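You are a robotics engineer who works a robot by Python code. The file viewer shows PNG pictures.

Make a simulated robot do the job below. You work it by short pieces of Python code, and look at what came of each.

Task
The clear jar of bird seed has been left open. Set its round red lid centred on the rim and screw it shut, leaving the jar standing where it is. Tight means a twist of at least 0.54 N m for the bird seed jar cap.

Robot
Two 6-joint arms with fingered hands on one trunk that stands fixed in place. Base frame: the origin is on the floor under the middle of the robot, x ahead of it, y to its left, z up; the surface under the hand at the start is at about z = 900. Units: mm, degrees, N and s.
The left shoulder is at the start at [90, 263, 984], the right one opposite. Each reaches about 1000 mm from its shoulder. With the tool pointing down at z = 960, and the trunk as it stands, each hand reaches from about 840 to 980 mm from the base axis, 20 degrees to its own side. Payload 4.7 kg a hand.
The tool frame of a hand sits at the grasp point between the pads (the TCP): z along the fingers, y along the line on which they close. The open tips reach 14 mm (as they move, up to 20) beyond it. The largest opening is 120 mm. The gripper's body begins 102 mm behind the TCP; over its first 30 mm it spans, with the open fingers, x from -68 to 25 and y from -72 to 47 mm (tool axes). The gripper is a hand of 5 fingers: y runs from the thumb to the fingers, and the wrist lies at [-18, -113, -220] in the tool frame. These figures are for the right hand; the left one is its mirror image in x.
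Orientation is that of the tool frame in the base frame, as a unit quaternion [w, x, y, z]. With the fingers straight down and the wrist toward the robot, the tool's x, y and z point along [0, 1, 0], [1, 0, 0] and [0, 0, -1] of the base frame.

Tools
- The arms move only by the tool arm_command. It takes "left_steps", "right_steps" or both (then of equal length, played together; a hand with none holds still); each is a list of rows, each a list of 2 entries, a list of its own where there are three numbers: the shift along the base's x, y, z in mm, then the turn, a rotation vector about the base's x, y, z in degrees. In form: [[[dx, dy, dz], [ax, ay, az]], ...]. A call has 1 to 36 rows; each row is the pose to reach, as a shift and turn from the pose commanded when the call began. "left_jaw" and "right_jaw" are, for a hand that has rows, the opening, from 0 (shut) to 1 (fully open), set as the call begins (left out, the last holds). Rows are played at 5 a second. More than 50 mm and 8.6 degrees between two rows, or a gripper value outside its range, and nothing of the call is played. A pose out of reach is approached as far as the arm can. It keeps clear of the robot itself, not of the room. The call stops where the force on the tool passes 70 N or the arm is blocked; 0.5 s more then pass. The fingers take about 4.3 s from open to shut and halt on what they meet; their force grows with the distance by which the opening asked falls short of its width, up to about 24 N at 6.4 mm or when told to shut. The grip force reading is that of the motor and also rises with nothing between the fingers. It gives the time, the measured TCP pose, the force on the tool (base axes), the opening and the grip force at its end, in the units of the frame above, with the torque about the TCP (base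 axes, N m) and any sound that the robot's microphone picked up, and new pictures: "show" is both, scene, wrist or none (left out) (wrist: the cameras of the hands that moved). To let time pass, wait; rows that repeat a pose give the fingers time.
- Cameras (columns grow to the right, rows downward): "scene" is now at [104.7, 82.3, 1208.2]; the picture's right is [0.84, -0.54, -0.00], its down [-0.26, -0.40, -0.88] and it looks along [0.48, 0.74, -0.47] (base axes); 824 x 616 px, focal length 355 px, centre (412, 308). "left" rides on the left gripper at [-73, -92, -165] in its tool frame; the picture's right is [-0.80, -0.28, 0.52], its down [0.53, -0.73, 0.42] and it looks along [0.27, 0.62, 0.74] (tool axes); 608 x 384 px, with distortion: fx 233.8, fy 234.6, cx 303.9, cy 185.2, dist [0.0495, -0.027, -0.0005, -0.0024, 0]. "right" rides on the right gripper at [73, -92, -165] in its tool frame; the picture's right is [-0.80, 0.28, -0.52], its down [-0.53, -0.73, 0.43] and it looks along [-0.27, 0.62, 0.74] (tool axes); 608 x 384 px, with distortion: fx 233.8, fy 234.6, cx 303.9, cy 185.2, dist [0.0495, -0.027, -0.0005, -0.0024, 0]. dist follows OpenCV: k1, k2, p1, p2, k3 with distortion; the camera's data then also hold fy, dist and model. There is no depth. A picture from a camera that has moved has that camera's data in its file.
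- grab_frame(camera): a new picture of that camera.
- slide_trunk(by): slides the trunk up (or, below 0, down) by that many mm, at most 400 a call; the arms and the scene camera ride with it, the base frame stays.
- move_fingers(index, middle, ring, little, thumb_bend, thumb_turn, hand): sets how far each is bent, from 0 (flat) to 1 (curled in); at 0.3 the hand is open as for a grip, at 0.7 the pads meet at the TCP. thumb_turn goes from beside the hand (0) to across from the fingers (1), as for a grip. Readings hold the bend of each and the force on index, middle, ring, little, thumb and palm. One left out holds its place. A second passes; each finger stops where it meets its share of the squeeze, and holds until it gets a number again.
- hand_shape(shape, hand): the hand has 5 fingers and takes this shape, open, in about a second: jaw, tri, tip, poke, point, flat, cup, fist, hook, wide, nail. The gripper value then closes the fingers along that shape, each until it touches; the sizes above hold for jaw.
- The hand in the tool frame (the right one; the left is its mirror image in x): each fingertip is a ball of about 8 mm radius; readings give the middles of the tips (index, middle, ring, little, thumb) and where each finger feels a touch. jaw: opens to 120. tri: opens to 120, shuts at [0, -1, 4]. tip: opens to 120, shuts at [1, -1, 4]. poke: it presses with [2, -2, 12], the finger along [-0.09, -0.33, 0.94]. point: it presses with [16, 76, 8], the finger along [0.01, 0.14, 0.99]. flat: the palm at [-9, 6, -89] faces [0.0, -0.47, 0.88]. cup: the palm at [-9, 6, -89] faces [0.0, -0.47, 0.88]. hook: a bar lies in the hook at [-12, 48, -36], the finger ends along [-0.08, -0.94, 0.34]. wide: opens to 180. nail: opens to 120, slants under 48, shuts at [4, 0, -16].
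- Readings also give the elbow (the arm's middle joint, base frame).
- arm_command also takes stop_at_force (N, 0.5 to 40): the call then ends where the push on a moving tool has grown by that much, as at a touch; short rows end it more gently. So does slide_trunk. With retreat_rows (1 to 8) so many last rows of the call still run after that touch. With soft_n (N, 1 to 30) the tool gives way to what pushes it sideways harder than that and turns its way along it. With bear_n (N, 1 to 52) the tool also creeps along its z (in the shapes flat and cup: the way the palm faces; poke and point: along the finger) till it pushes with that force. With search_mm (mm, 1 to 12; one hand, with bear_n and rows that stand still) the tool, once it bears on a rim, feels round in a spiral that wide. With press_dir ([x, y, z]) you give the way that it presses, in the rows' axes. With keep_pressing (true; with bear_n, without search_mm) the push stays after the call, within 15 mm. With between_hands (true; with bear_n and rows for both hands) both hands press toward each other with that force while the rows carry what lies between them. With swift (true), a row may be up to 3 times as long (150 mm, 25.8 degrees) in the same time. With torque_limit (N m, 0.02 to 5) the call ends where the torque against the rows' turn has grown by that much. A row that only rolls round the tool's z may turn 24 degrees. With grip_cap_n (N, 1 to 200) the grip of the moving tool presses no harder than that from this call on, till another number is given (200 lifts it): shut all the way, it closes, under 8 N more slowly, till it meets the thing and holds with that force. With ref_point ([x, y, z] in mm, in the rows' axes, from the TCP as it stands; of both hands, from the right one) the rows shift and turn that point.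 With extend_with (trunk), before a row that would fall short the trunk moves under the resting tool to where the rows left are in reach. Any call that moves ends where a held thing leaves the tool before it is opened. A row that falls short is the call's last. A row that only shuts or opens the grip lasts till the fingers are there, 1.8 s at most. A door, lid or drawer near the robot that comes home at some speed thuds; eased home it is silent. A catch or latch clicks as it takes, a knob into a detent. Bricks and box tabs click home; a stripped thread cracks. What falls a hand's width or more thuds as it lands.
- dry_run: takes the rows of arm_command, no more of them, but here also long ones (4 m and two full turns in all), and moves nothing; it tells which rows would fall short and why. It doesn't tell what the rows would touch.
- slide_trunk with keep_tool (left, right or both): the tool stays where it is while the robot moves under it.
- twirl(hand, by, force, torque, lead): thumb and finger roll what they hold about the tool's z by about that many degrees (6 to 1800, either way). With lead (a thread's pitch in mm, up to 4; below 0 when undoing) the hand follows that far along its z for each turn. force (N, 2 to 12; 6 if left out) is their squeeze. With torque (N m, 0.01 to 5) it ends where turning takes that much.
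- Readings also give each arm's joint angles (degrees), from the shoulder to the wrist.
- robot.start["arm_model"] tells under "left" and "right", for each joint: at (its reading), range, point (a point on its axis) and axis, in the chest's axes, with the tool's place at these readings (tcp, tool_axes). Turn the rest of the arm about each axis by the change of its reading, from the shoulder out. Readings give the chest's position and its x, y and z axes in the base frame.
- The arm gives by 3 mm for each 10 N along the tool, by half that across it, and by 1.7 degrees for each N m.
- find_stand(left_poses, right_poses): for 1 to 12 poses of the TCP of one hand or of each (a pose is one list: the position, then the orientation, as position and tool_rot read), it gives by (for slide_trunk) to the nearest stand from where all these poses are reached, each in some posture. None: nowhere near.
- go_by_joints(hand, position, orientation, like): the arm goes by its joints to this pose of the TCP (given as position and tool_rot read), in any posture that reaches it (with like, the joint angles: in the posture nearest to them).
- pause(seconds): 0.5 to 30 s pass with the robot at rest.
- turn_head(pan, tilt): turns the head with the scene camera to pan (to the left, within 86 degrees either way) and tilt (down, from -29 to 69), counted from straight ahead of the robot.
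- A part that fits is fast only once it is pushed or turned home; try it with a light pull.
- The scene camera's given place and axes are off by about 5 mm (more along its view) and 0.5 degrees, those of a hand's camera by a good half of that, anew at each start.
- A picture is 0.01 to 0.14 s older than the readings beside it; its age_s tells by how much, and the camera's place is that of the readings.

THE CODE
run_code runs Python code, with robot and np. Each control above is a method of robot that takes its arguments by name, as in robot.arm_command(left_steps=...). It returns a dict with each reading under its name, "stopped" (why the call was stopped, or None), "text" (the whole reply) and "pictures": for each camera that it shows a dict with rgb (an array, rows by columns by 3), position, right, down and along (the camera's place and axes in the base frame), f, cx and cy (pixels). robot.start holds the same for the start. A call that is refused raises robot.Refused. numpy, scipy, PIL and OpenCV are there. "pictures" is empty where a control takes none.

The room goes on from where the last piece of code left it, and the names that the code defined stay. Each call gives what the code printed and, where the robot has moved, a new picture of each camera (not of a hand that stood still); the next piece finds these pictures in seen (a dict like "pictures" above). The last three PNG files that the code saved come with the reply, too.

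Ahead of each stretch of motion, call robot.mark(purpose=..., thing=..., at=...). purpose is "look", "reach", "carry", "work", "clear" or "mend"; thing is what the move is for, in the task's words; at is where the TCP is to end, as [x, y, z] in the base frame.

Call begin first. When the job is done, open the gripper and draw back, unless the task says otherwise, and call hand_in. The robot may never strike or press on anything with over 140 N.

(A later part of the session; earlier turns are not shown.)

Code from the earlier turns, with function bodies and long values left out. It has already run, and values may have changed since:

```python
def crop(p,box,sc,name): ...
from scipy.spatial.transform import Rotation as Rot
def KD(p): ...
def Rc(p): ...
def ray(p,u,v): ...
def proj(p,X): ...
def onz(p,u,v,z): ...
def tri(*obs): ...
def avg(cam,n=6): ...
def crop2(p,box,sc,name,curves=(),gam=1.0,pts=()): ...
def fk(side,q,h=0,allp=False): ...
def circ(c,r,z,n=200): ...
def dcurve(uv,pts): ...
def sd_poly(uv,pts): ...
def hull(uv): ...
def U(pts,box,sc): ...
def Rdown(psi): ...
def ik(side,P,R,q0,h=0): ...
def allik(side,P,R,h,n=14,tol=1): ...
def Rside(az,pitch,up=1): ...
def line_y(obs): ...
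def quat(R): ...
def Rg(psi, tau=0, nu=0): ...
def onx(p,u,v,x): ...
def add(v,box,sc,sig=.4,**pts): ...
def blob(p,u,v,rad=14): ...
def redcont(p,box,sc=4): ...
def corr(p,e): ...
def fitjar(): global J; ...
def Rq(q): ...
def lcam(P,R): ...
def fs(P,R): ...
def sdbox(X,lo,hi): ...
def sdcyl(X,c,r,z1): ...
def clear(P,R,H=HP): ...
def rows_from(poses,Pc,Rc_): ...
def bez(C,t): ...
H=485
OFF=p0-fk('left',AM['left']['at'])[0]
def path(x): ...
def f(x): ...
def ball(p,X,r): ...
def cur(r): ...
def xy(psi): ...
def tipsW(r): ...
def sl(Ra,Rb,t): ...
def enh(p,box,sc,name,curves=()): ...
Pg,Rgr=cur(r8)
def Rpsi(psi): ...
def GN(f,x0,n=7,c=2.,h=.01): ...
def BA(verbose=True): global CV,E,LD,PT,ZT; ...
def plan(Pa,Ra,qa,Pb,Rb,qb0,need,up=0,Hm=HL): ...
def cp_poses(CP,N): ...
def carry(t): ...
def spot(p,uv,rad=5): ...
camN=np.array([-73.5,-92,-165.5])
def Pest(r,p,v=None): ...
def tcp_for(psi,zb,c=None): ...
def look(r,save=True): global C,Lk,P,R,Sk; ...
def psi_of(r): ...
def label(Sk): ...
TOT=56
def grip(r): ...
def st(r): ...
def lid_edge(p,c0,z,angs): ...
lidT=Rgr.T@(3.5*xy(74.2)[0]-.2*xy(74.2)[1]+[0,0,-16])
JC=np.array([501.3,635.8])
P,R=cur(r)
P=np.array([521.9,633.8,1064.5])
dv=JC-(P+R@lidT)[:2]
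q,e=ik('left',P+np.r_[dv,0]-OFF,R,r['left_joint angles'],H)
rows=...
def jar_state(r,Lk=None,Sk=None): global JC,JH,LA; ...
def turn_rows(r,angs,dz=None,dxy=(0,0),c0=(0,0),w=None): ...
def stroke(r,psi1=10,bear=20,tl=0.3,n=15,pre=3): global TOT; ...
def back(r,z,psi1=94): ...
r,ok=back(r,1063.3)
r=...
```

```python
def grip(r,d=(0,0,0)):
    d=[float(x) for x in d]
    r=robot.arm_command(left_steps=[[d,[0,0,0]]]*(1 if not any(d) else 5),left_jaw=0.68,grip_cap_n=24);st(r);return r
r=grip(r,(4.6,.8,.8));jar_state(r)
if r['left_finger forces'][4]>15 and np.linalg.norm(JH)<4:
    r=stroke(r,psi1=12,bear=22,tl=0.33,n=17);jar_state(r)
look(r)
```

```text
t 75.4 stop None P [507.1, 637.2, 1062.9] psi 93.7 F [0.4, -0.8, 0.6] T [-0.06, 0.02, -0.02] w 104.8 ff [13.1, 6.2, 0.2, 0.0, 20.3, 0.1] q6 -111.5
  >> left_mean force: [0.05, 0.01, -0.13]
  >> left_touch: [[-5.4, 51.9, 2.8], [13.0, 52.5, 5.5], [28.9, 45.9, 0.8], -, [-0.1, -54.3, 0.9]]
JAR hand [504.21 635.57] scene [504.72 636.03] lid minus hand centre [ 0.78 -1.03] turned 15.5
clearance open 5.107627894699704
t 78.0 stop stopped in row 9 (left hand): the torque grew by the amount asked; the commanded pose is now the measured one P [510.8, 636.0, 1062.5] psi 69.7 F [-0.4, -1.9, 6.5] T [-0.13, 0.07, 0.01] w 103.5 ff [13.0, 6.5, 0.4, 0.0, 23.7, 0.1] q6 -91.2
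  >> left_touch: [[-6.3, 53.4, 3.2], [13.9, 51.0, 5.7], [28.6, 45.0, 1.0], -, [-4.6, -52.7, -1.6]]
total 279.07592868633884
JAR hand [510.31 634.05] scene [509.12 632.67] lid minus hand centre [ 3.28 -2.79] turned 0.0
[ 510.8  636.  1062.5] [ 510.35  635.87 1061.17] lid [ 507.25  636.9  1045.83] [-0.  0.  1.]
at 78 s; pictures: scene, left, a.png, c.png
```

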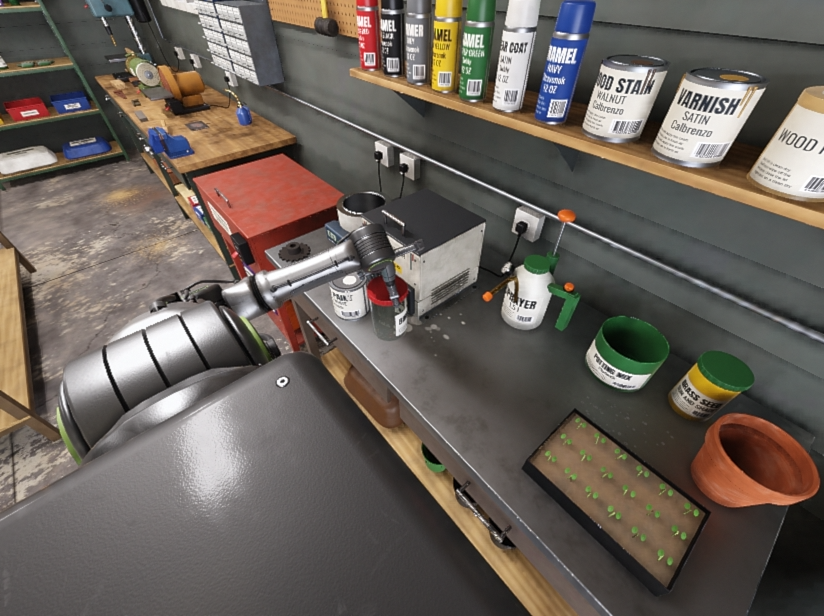

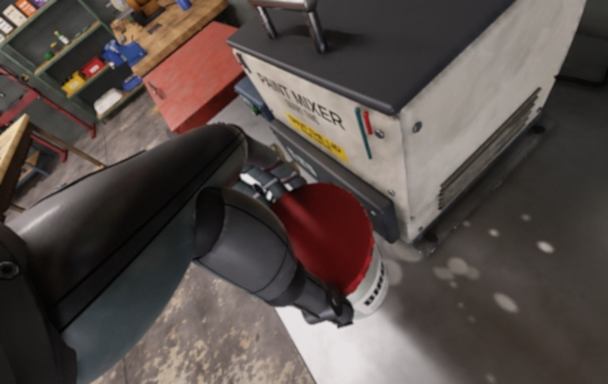

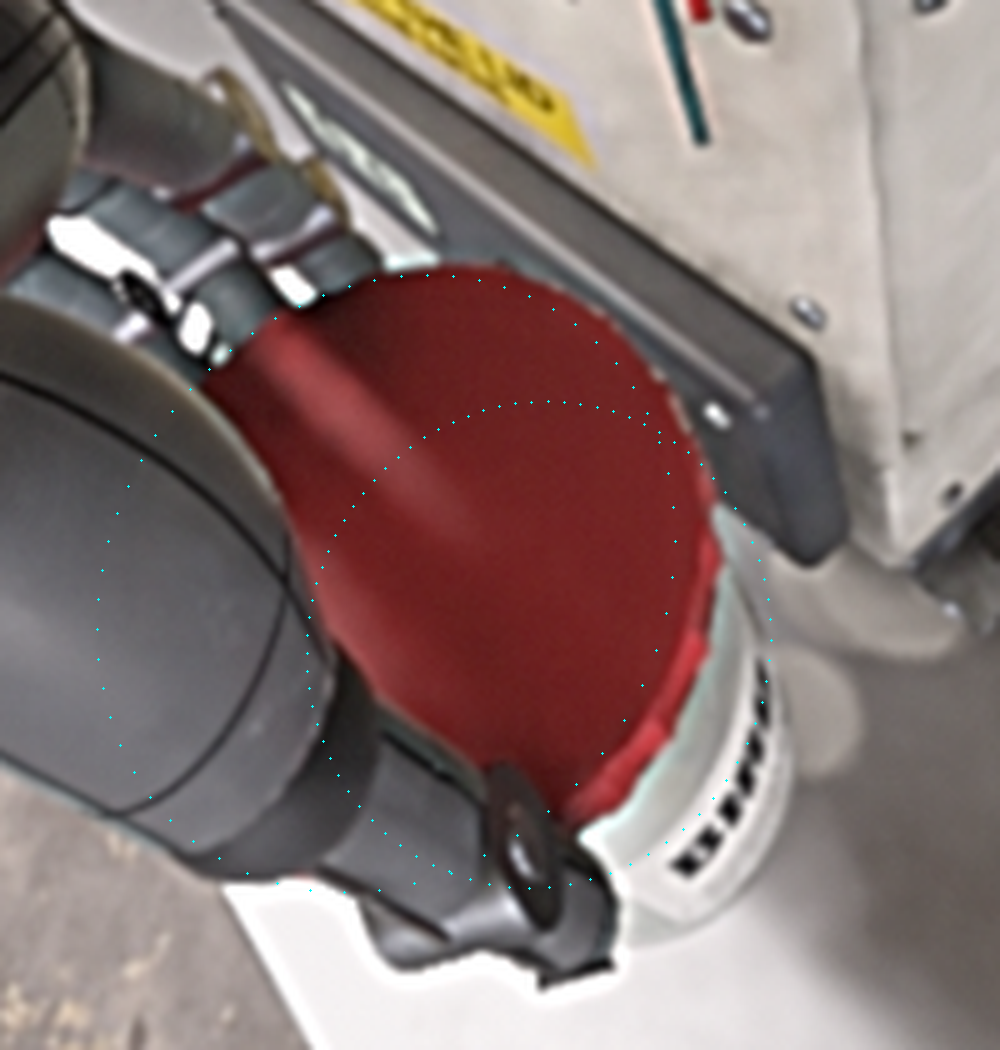

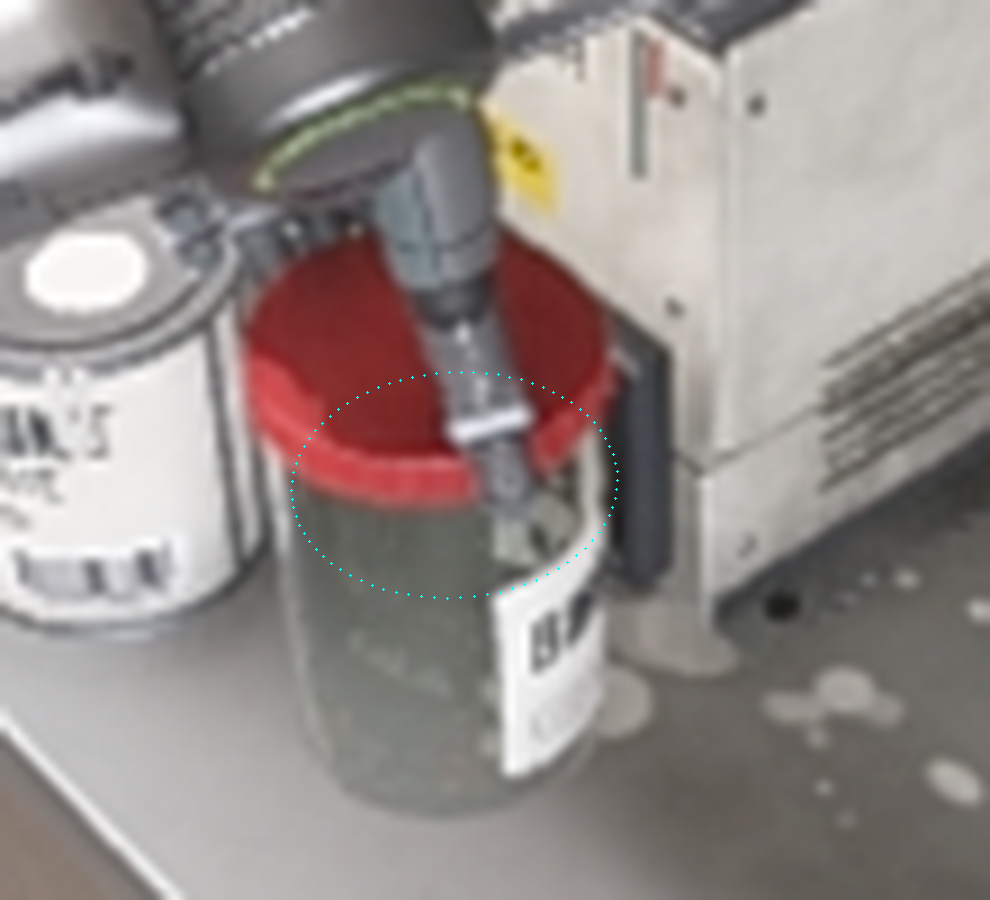

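```python
print(r['left_fingertips'],r['left_bend'],r['left_grasp_force']);print(tipsW(r),np.linalg.norm(tipsW(r)[:,:2]-JC,axis=1))
print(r.get('left_touch'))
P,R=cur(r)
print(np.array([[-6.3, 53.4, 3.2], [13.9, 51.0, 5.7], [28.6, 45.0, 1.0],[-4.6, -52.7, -1.6]])@R.T+P)
```

```text
[[-7.7, 57.2, 3.8], [13.6, 56.7, 3.6], [32.7, 50.8, 0.1], [51.4, 52.9, -16.0], [-3.9, -60.8, 5.5]] [0.37, 0.38, 0.42, 0.42, 0.33, 0.97] 23.9
[[ 538.38  686.8  1060.36]
 [ 518.49  693.65 1057.  ]
 [ 498.23  694.86 1057.23]
 [ 479.12  704.09 1069.99]
 [ 494.17  577.35 1057.38]] [60.64 60.92 62.56 77.06 58.13]
[[-6.3, 53.4, 3.2], [13.9, 51.0, 5.7], [28.6, 45.0, 1.0], None, [-4.6, -52.7, -1.6]]
[[ 535.67  683.75 1060.7 ]
 [ 516.56  688.3  1054.85]
 [ 500.15  687.96 1056.99]
 [ 496.5   585.08 1064.55]]
at 78 s; pictures: none, as the robot has not moved
```

```python
robot.mark(purpose='work',thing='round red lid (tighten it, pressing the jar onto the bench)',at=[511,635,1060])
r=robot.arm_command(left_steps=[[[0,0,0],[0,0,0]]]*5,bear_n=42,press_dir=[0,0,-1],keep_pressing=True);st(r)
def tw(r):
    P,R=cur(r);print('tips',r['left_fingertips'],r['left_bend']);print('touch z',[round(float((R@np.array(t)+P)[2]),1) for t in r.get('left_touch',[]) if t is not None])
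tw(r)
```

```text
t 79.4 stop None P [510.0, 637.8, 1057.1] psi 69.5 F [-2.4, 0.6, 36.9] T [-0.02, 0.0, 0.07] w 102.7 ff [13.1, 6.7, 1.1, 0.0, 23.7, 0.1] q6 -90.0
  >> left_mean force: [-0.91, 0.75, 24.79]
  >> left_still pressing with: 42
  >> left_touch: [[-5.9, 53.8, 2.0], [13.1, 50.9, 3.7], [28.9, 45.1, 0.8], -, [-3.8, -52.7, -5.2]]
tips [[-7.5, 57.6, 3.3], [13.6, 56.7, 3.6], [32.8, 49.8, 0.3], [51.4, 52.9, -16.0], [-5.2, -59.7, 4.8]] [0.37, 0.38, 0.42, 0.42, 0.33, 0.97]
touch z [1057.6, 1052.5, 1052.4, 1061.5]
at 79 s; pictures: scene, right, left
```

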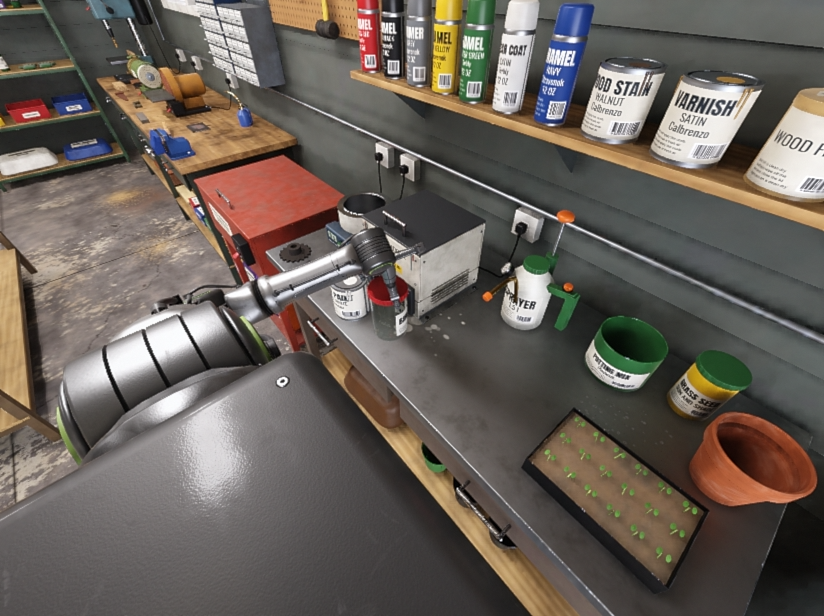

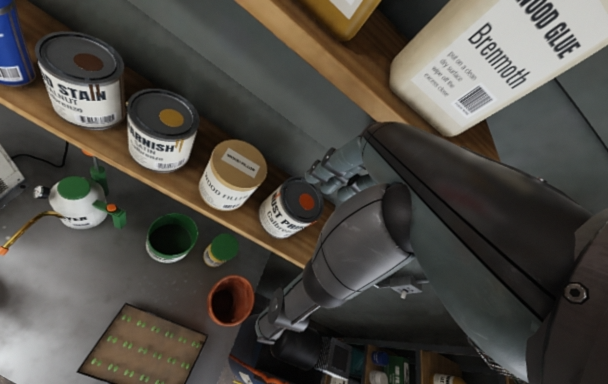

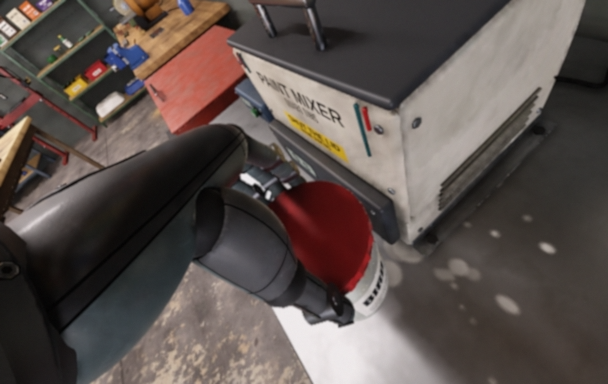

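```python
angs=-np.array([1.5,3.5,5.5,7.5,9.5,11])
r=robot.arm_command(left_steps=turn_rows(r,angs,c0=JH),bear_n=43,press_dir=[0,0,-1],torque_limit=0.85);st(r);tw(r)
jar_state(r);look(r)
```

```text
t 81.9 stop None P [510.3, 634.6, 1046.5] psi 59.1 F [-1.7, -0.9, 33.9] T [-0.51, 0.2, 0.47] w 101.6 ff [14.5, 4.3, 0.7, 0.0, 27.5, 0.0] q6 -79.8
  >> left_touch: [[-5.7, 52.7, 1.0], [12.6, 51.6, -1.4], [28.8, 46.8, -4.2], -, [-6.1, -51.7, -13.2]]
tips [[-7.5, 57.6, 3.3], [13.5, 56.2, 4.3], [32.8, 49.8, 0.3], [51.4, 52.9, -16.0], [-8.4, -59.4, 5.1]] [0.37, 0.39, 0.42, 0.42, 0.34, 0.95]
touch z [1047.1, 1046.3, 1046.1, 1060.0]
JAR hand [510.15 633.73] scene [509.94 632.5 ] lid minus hand centre [ 0.89 -1.59] turned -2.5
[ 510.3  634.6 1046.5] [ 512.2   633.74 1048.05] lid [ 508.32  635.74 1031.23] [-0.01  0.    1.  ]
at 82 s; pictures: scene, left, a.png, c.png
```

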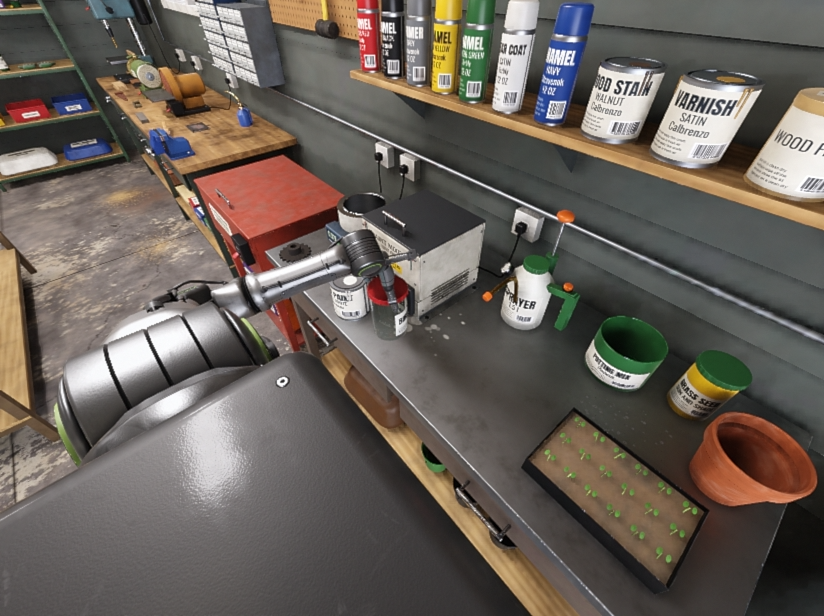

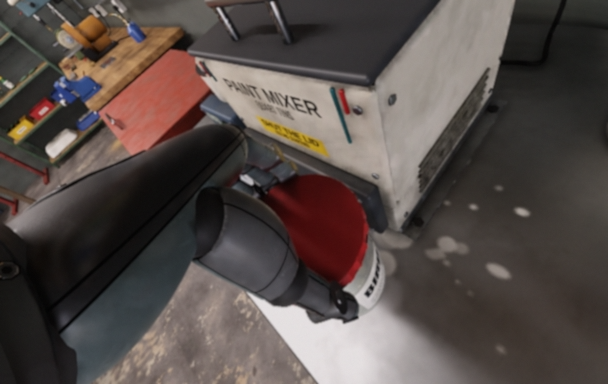

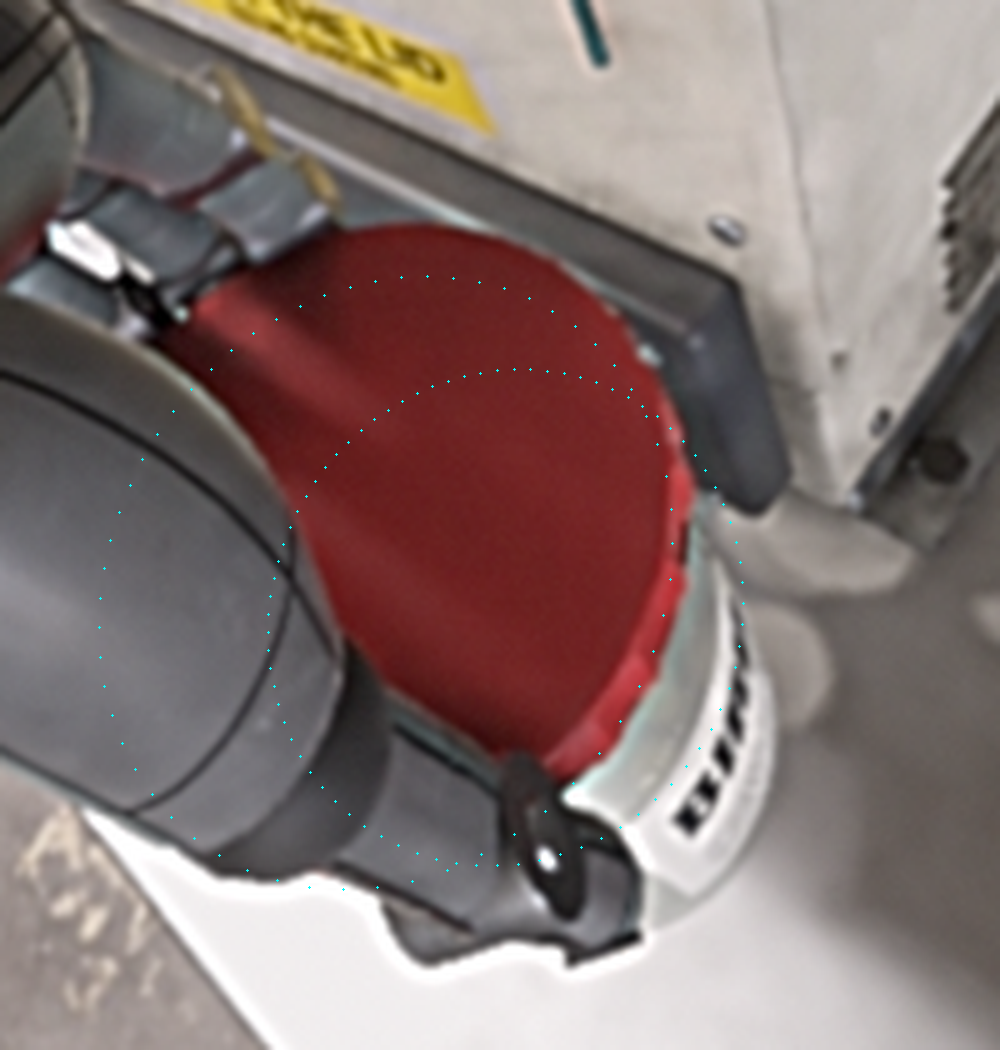

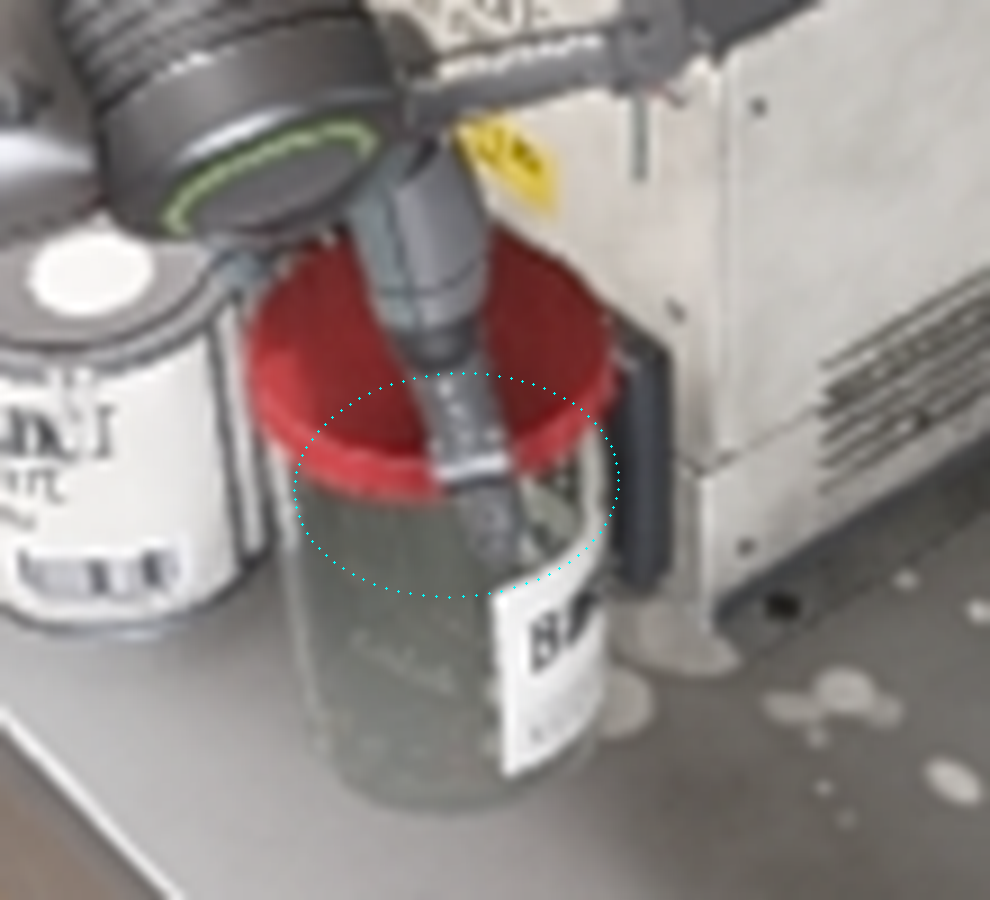

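```python
robot.mark(purpose='reach',thing='round red lid (new grip on its top edge)',at=[513,633,1070])
r=robot.arm_command(left_steps=[[[0,0,0],[0,0,0]]],left_jaw=1.0);st(r);tw(r)
import ast
def cmd_off(r):
    t=robot.dry_run(left_steps=[[[0,0,0.01],[0,0,0]]])['text'];T=np.array(ast.literal_eval(t[t.index('[['):t.rindex(']]')+2]))
    return (T-tipsW(r)).mean(0)
co=cmd_off(r);print('commanded minus measured',co)
jar_state(r)
ex,ey=xy(84);Rt=Rg(84,3.5);Pt=np.r_[JC,1069.6]-2.5*ex+.2*ey
print(Pt,ik('left',Pt-OFF,Rt,r['left_joint angles'],H))
```

```text
t 85.1 stop None P [514.4, 635.9, 1048.8] psi 59.2 F [-0.1, 0.8, 0.2] T [-0.01, 0.04, 0.0] w 112.1 ff [0.0, 0.1, 0.1, 0.1, 0.1, 0.0] q6 -80.3
  >> left_mean force: [0.23, -0.22, 0.43]
tips [[-7.4, 67.1, 3.7], [13.2, 68.5, 3.9], [32.8, 68.7, 1.5], [50.5, 64.8, -21.3], [-0.3, -68.6, 2.0]] [0.31, 0.3, 0.3, 0.31, 0.33, 0.97]
touch z []
commanded minus measured [ -4.98   0.92 -18.13]
JAR hand [507.85 632.18] scene [507.86 631.21] lid minus hand centre [-3.52 -3.21] turned -5.5
[ 510.36  631.64 1069.6 ] (array([   8.78,   50.89,    0.  ,  109.7 ,   15.38, -110.93,   89.49]), np.float64(4.516186243924992e-11))
at 88 s; pictures: scene, right, left
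```

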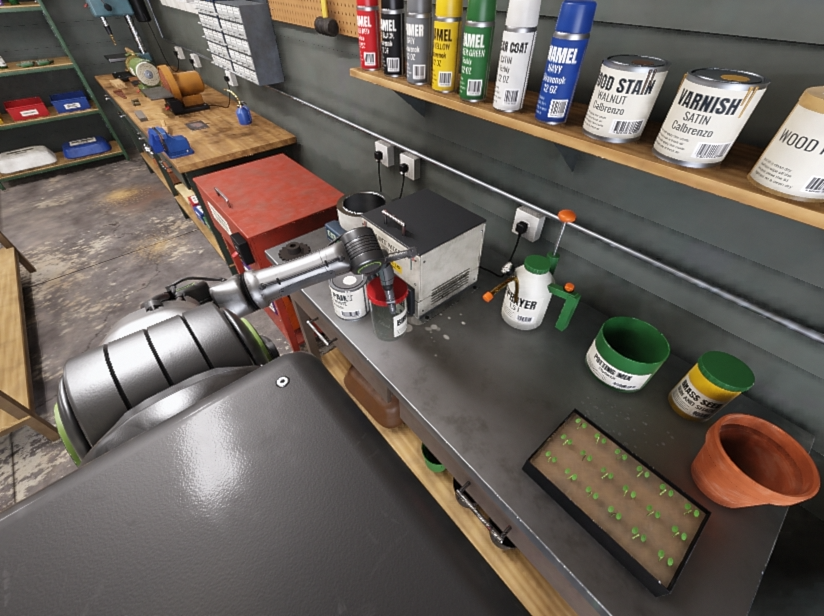

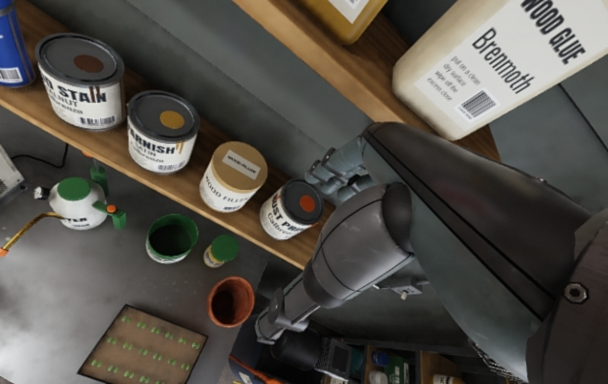

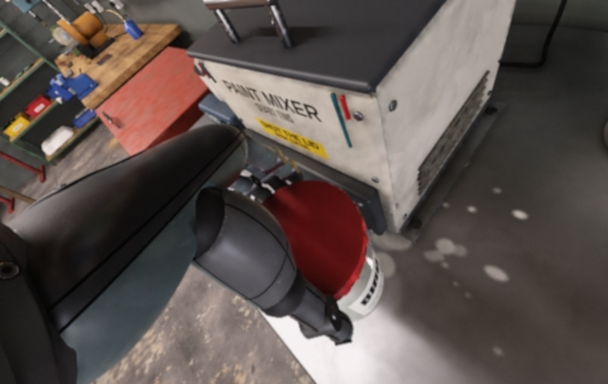

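```python
Pm,Rm=cur(r);b=seen['left']['position']-Rm@camN;print(Pm,b)
co=cmd_off(r);print(co)
if np.linalg.norm(b-Pm)<3:
    Pc=Pm+co;Pm=(Pm+b)/2
    poses=[(bez([Pm,Pm+[-3,-3,8],Pt+[0,0,0],Pt],t),sl(Rm,Rt,w)) for t,w in((.2,0),(.4,.08),(.6,.3),(.8,.58),(.92,.84),(1,1))]
    rows=rows_from(poses,Pc,Rm);print(robot.dry_run(left_steps=rows)['text'])
    r=robot.arm_command(left_steps=rows);st(r)
    lidT=Rt.T@(2.5*ex-.2*ey+[0,0,-16]);nT=Rt.T@[0,0,1.]
    jar_state(r);print(tipsW(r),np.linalg.norm(tipsW(r)[:,:2]-JC,axis=1));look(r)
```

```text
[ 514.4  635.9 1048.8] [ 514.36  634.05 1048.8 ]
[ -4.98   0.92 -18.13]
rows 6 max step 23.9 7.2
every row is in reach
left fingertips at the last pose, as now bent (base frame): [[525.0, 698.0, 1066.0], [505.0, 701.0, 1065.0], [485.0, 704.0, 1067.0], [466.0, 702.0, 1088.0], [502.0, 563.0, 1066.0]]
t 92.1 stop None P [509.7, 632.0, 1069.2] psi 83.1 F [-0.9, -0.7, 0.5] T [0.02, -0.01, -0.01] w 112.2 ff [0.0, 0.0, 0.0, 0.1, 0.0, 0.1] q6 -110.9
JAR hand [508.52 633.9 ] scene [507.85 632.05] lid minus hand centre [0.36 2.49] turned -5.0
[[ 525.05  699.48 1066.47]
 [ 504.28  700.68 1065.33]
 [ 486.9   704.67 1067.47]
 [ 466.31  702.32 1088.55]
 [ 501.89  563.87 1066.6 ]] [68.6  67.81 74.78 81.01 69.4 ]
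[ 509.7  632.  1069.2] [ 510.84  631.14 1069.3 ] lid [ 507.6   631.84 1053.28] [ 0.01 -0.01  1.  ]
at 98 s; pictures: scene, left, a.png, c.png
```

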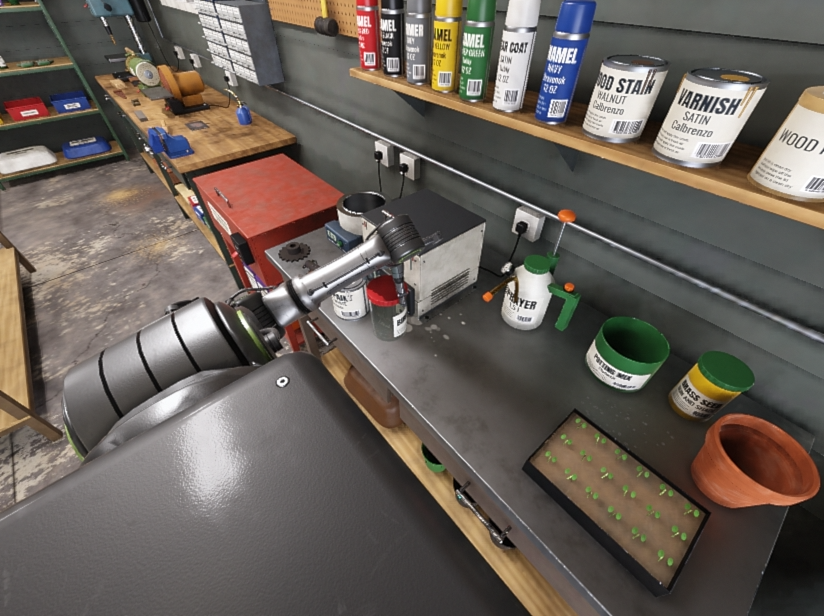

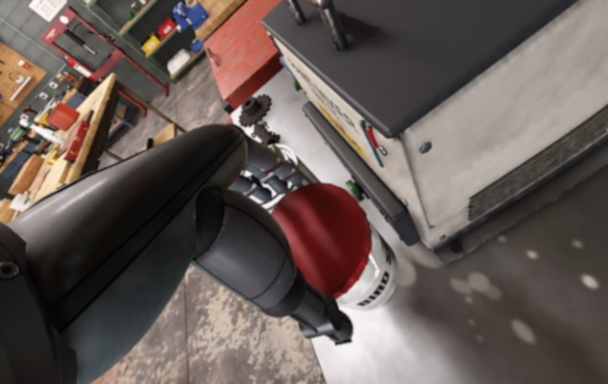

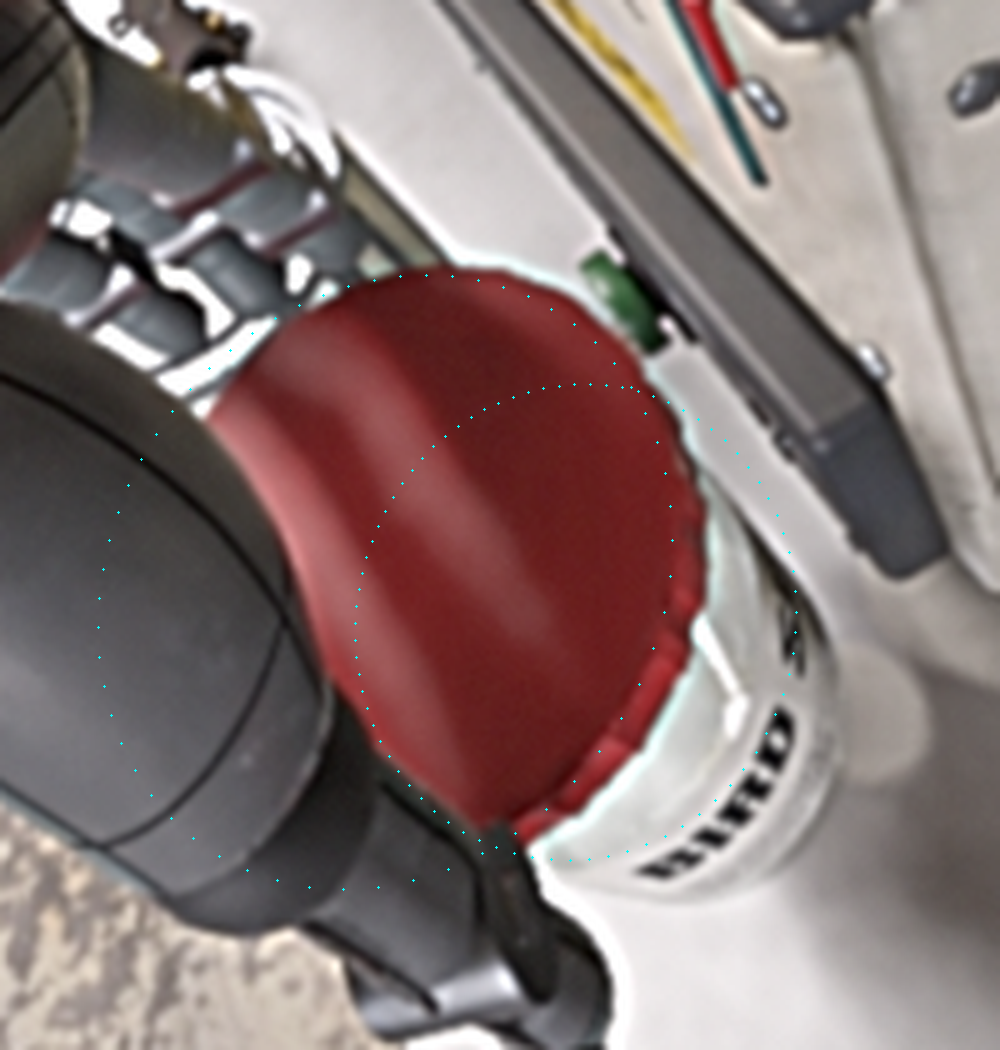

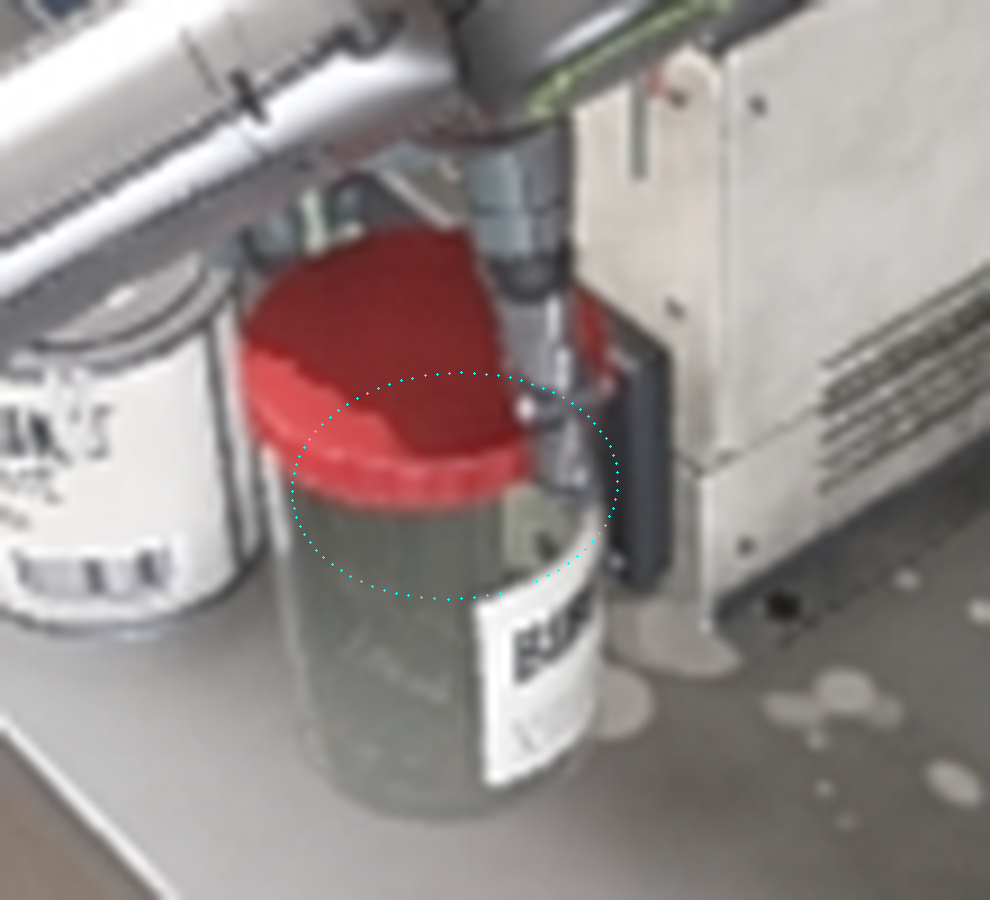

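```python
r=robot.arm_command(left_steps=[[[0,.5,0],[0,0,0]]]*7,left_jaw=0.68,grip_cap_n=8);st(r);tw(r)
def normals(r):
    P,R=cur(r)
    for t,c in zip(r.get('left_touch',[]),r['left_fingertips']):
        if t is not None:
            d=R@(np.array(c)-t);print('  tip over contact',d[2].round(1),'angle',np.degrees(np.arctan2(d[2],np.hypot(*d[:2]))).round(0))
normals(r)
```

```text
t 102.2 stop None P [510.8, 631.4, 1069.0] psi 83.1 F [-0.3, -0.8, 1.4] T [-0.15, 0.01, 0.05] w 95.8 ff [4.7, 2.6, 0.3, 0.0, 8.4, 0.1] q6 -110.8
  >> left_mean force: [0.04, -0.71, 0.24]
  >> left_touch: [[-7.2, 53.1, 4.8], [12.5, 53.2, 6.7], -, -, [1.0, -51.0, 5.2]]
tips [[-7.9, 59.1, 4.8], [13.8, 60.6, 4.3], [31.8, 53.6, 0.2], [50.7, 54.1, -16.5], [-1.2, -57.5, 3.2]] [0.37, 0.36, 0.4, 0.42, 0.39, 0.98]
touch z [1064.8, 1062.0, 1063.5]
  tip over contact 0.1 angle 1.0
  tip over contact 2.4 angle 17.0
  tip over contact 2.1 angle 17.0
at 102 s; pictures: scene, left
```

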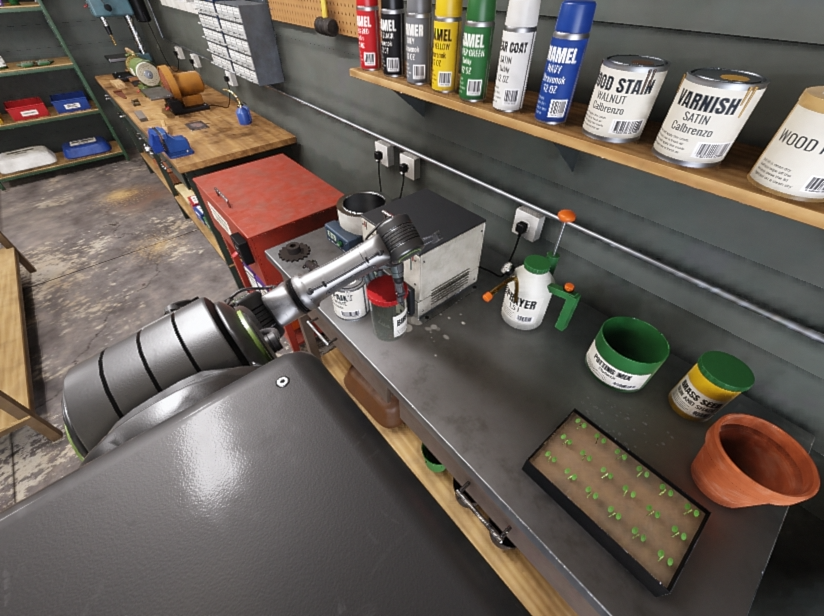

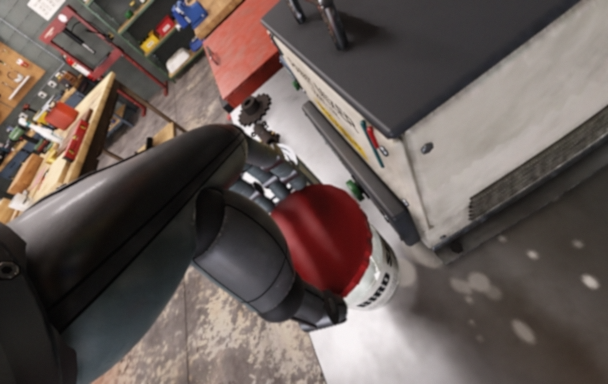

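```python
jar_state(r)
robot.mark(purpose='mend',thing='bird seed jar (back to where it stood)',at=[518.5,632,1069])
dv=np.array([516.0,632.4])-JC;print(dv)
r=robot.arm_command(left_steps=turn_rows(r,np.array([.6,1.7,2.8,3.4]),dxy=dv));st(r)
robot.mark(purpose='reach',thing='round red lid (tips onto its top edge)',at=[518.5,632,1073.5])
r=robot.arm_command(left_steps=[[[0,0,z],[0,0,0]] for z in(.1,.3,.8,2,3.3,4.6,4.6)],left_jaw=0.775,grip_cap_n=1);st(r);tw(r);normals(r)
jar_state(r);print(tipsW(r),np.linalg.norm(tipsW(r)[:,:2]-JC,axis=1));look(r)
```

```text
JAR hand [507.68 632.27] scene [507.54 632.17] lid minus hand centre [0.42 0.28] turned -5.25
[8.39 0.18]
t 103.4 stop None P [518.9, 632.8, 1070.1] psi 86.6 F [-0.6, -0.7, 0.1] T [-0.09, 0.04, -0.02] w 95.7 ff [4.4, 2.9, 0.5, 0.0, 8.2, 0.0] q6 -113.0
  >> left_touch: [[-6.6, 53.8, 4.3], [12.2, 53.6, 6.2], [28.7, 47.4, 3.8], -, [0.7, -51.4, 5.1]]
t 105.2 stop None P [517.8, 631.5, 1075.0] psi 86.7 F [0.3, 1.6, 0.3] T [-0.05, 0.01, 0.0] w 98.3 ff [0.9, 0.1, 0.1, 0.0, 0.9, 0.1] q6 -113.8
  >> left_touch: [[-6.0, 51.5, 7.1], -, -, -, [-0.2, -52.4, 10.8]]
tips [[-7.4, 58.0, 4.2], [12.7, 59.9, 4.3], [32.4, 53.0, 0.4], [50.7, 54.1, -16.5], [-0.9, -57.1, 3.5]] [0.37, 0.36, 0.4, 0.42, 0.38, 0.98]
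touch z [1068.8, 1063.6]
  tip over contact 3.0 angle 25.0
  tip over contact 7.3 angle 57.0
JAR hand [515.75 631.32] scene [515.48 630.28] lid minus hand centre [-0.42  0.35] turned -2.75
[[ 528.74  689.   1071.84]
 [ 508.81  692.07 1070.76]
 [ 488.57  686.3  1073.6 ]
 [ 469.54  688.32 1089.58]
 [ 515.58  574.48 1070.9 ]] [59.67 61.65 61.74 73.7  56.32]
[ 517.8  631.5 1075. ] [ 518.84  630.83 1074.32] lid [ 515.64  631.3  1058.69] [ 0.01 -0.01  1.  ]
at 105 s; pictures: scene, left, a.png, c.png
```

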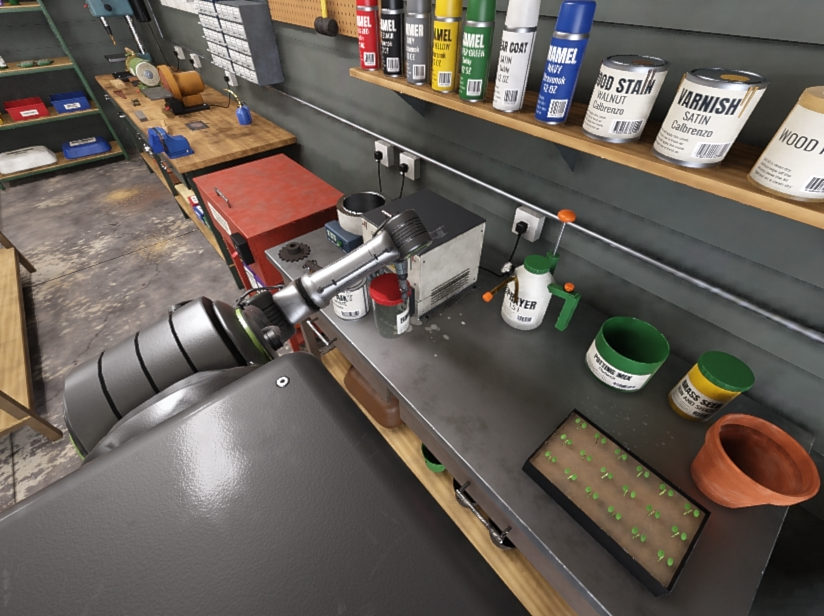

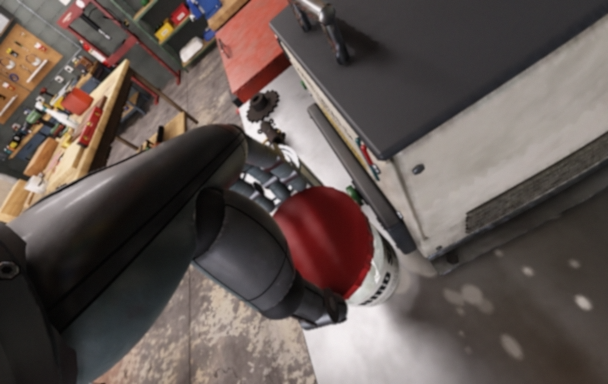

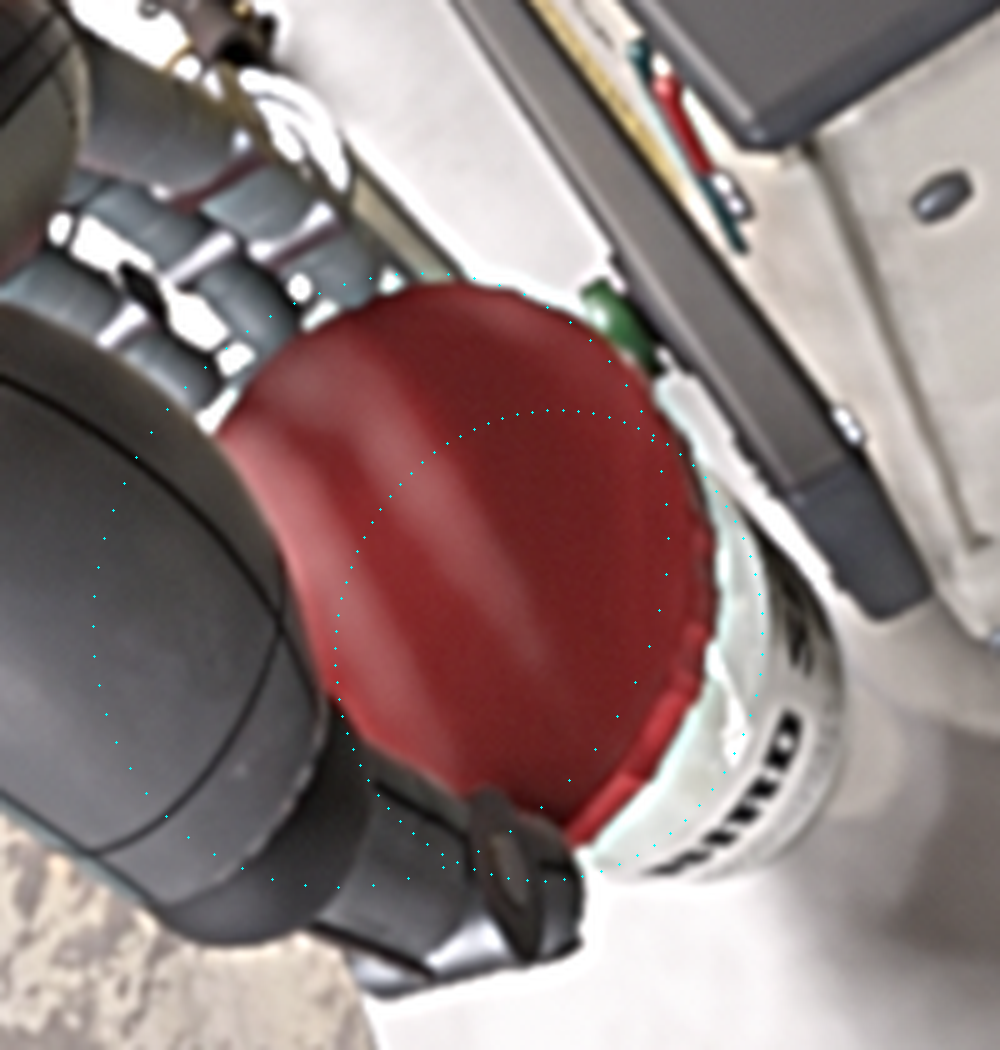

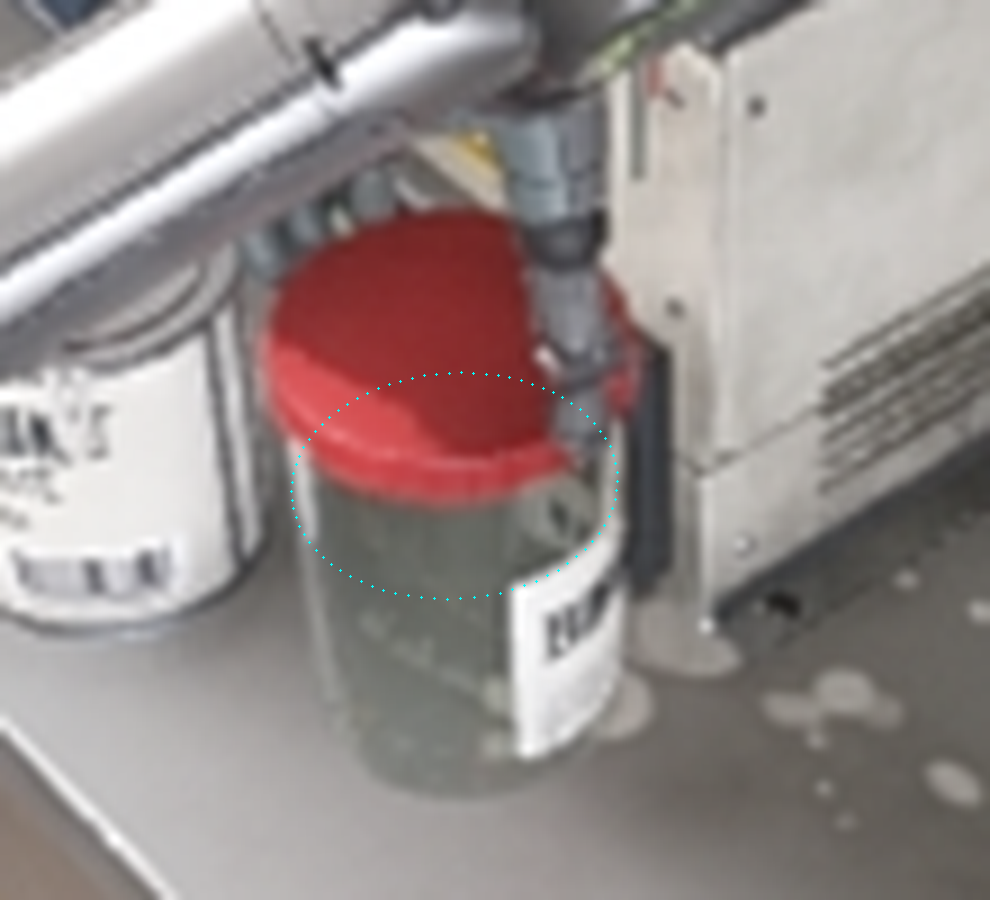

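```python
robot.mark(purpose='mend',thing='bird seed jar (let it settle flat)',at=[518.5,637,1076])
r=robot.arm_command(left_steps=[[[0,y,z],[0,0,a]] for y,z,a in((1,0,0),(3,0,-.3),(5,.7,-.6),(6,1.5,-1))],left_jaw=0.88,grip_cap_n=8);st(r);tw(r);normals(r)
jar_state(r);print(tipsW(r),np.linalg.norm(tipsW(r)[:,:2]-JC,axis=1));look(r)
```

```text
t 107.3 stop None P [519.4, 637.2, 1076.1] psi 85.8 F [0.1, 0.1, 0.5] T [0.0, -0.01, -0.01] w 104.5 ff [0.0, 0.0, 0.0, 0.0, 0.0, 0.1] q6 -112.6
tips [[-7.9, 62.2, 3.6], [13.9, 61.3, 4.5], [33.7, 62.4, 1.3], [51.1, 60.1, -19.6], [0.0, -62.3, 3.7]] [0.35, 0.35, 0.35, 0.36, 0.35, 0.98]
touch z []
JAR hand [519.12 637.24] scene [518.39 636.36] lid minus hand centre [0.71 0.74] turned -1.75
[[ 532.04  698.66 1073.39]
 [ 510.3   699.38 1071.4 ]
 [ 490.5   701.93 1073.62]
 [ 471.95  700.84 1093.61]
 [ 514.99  575.09 1071.92]] [63.27 63.15 70.99 79.32 61.83]
[ 519.4  637.2 1076.1] [ 521.08  636.38 1074.98] lid [ 517.56  636.91 1059.57] [ 0.01 -0.01  1.  ]
at 107 s; pictures: scene, left, a.png, c.png
```

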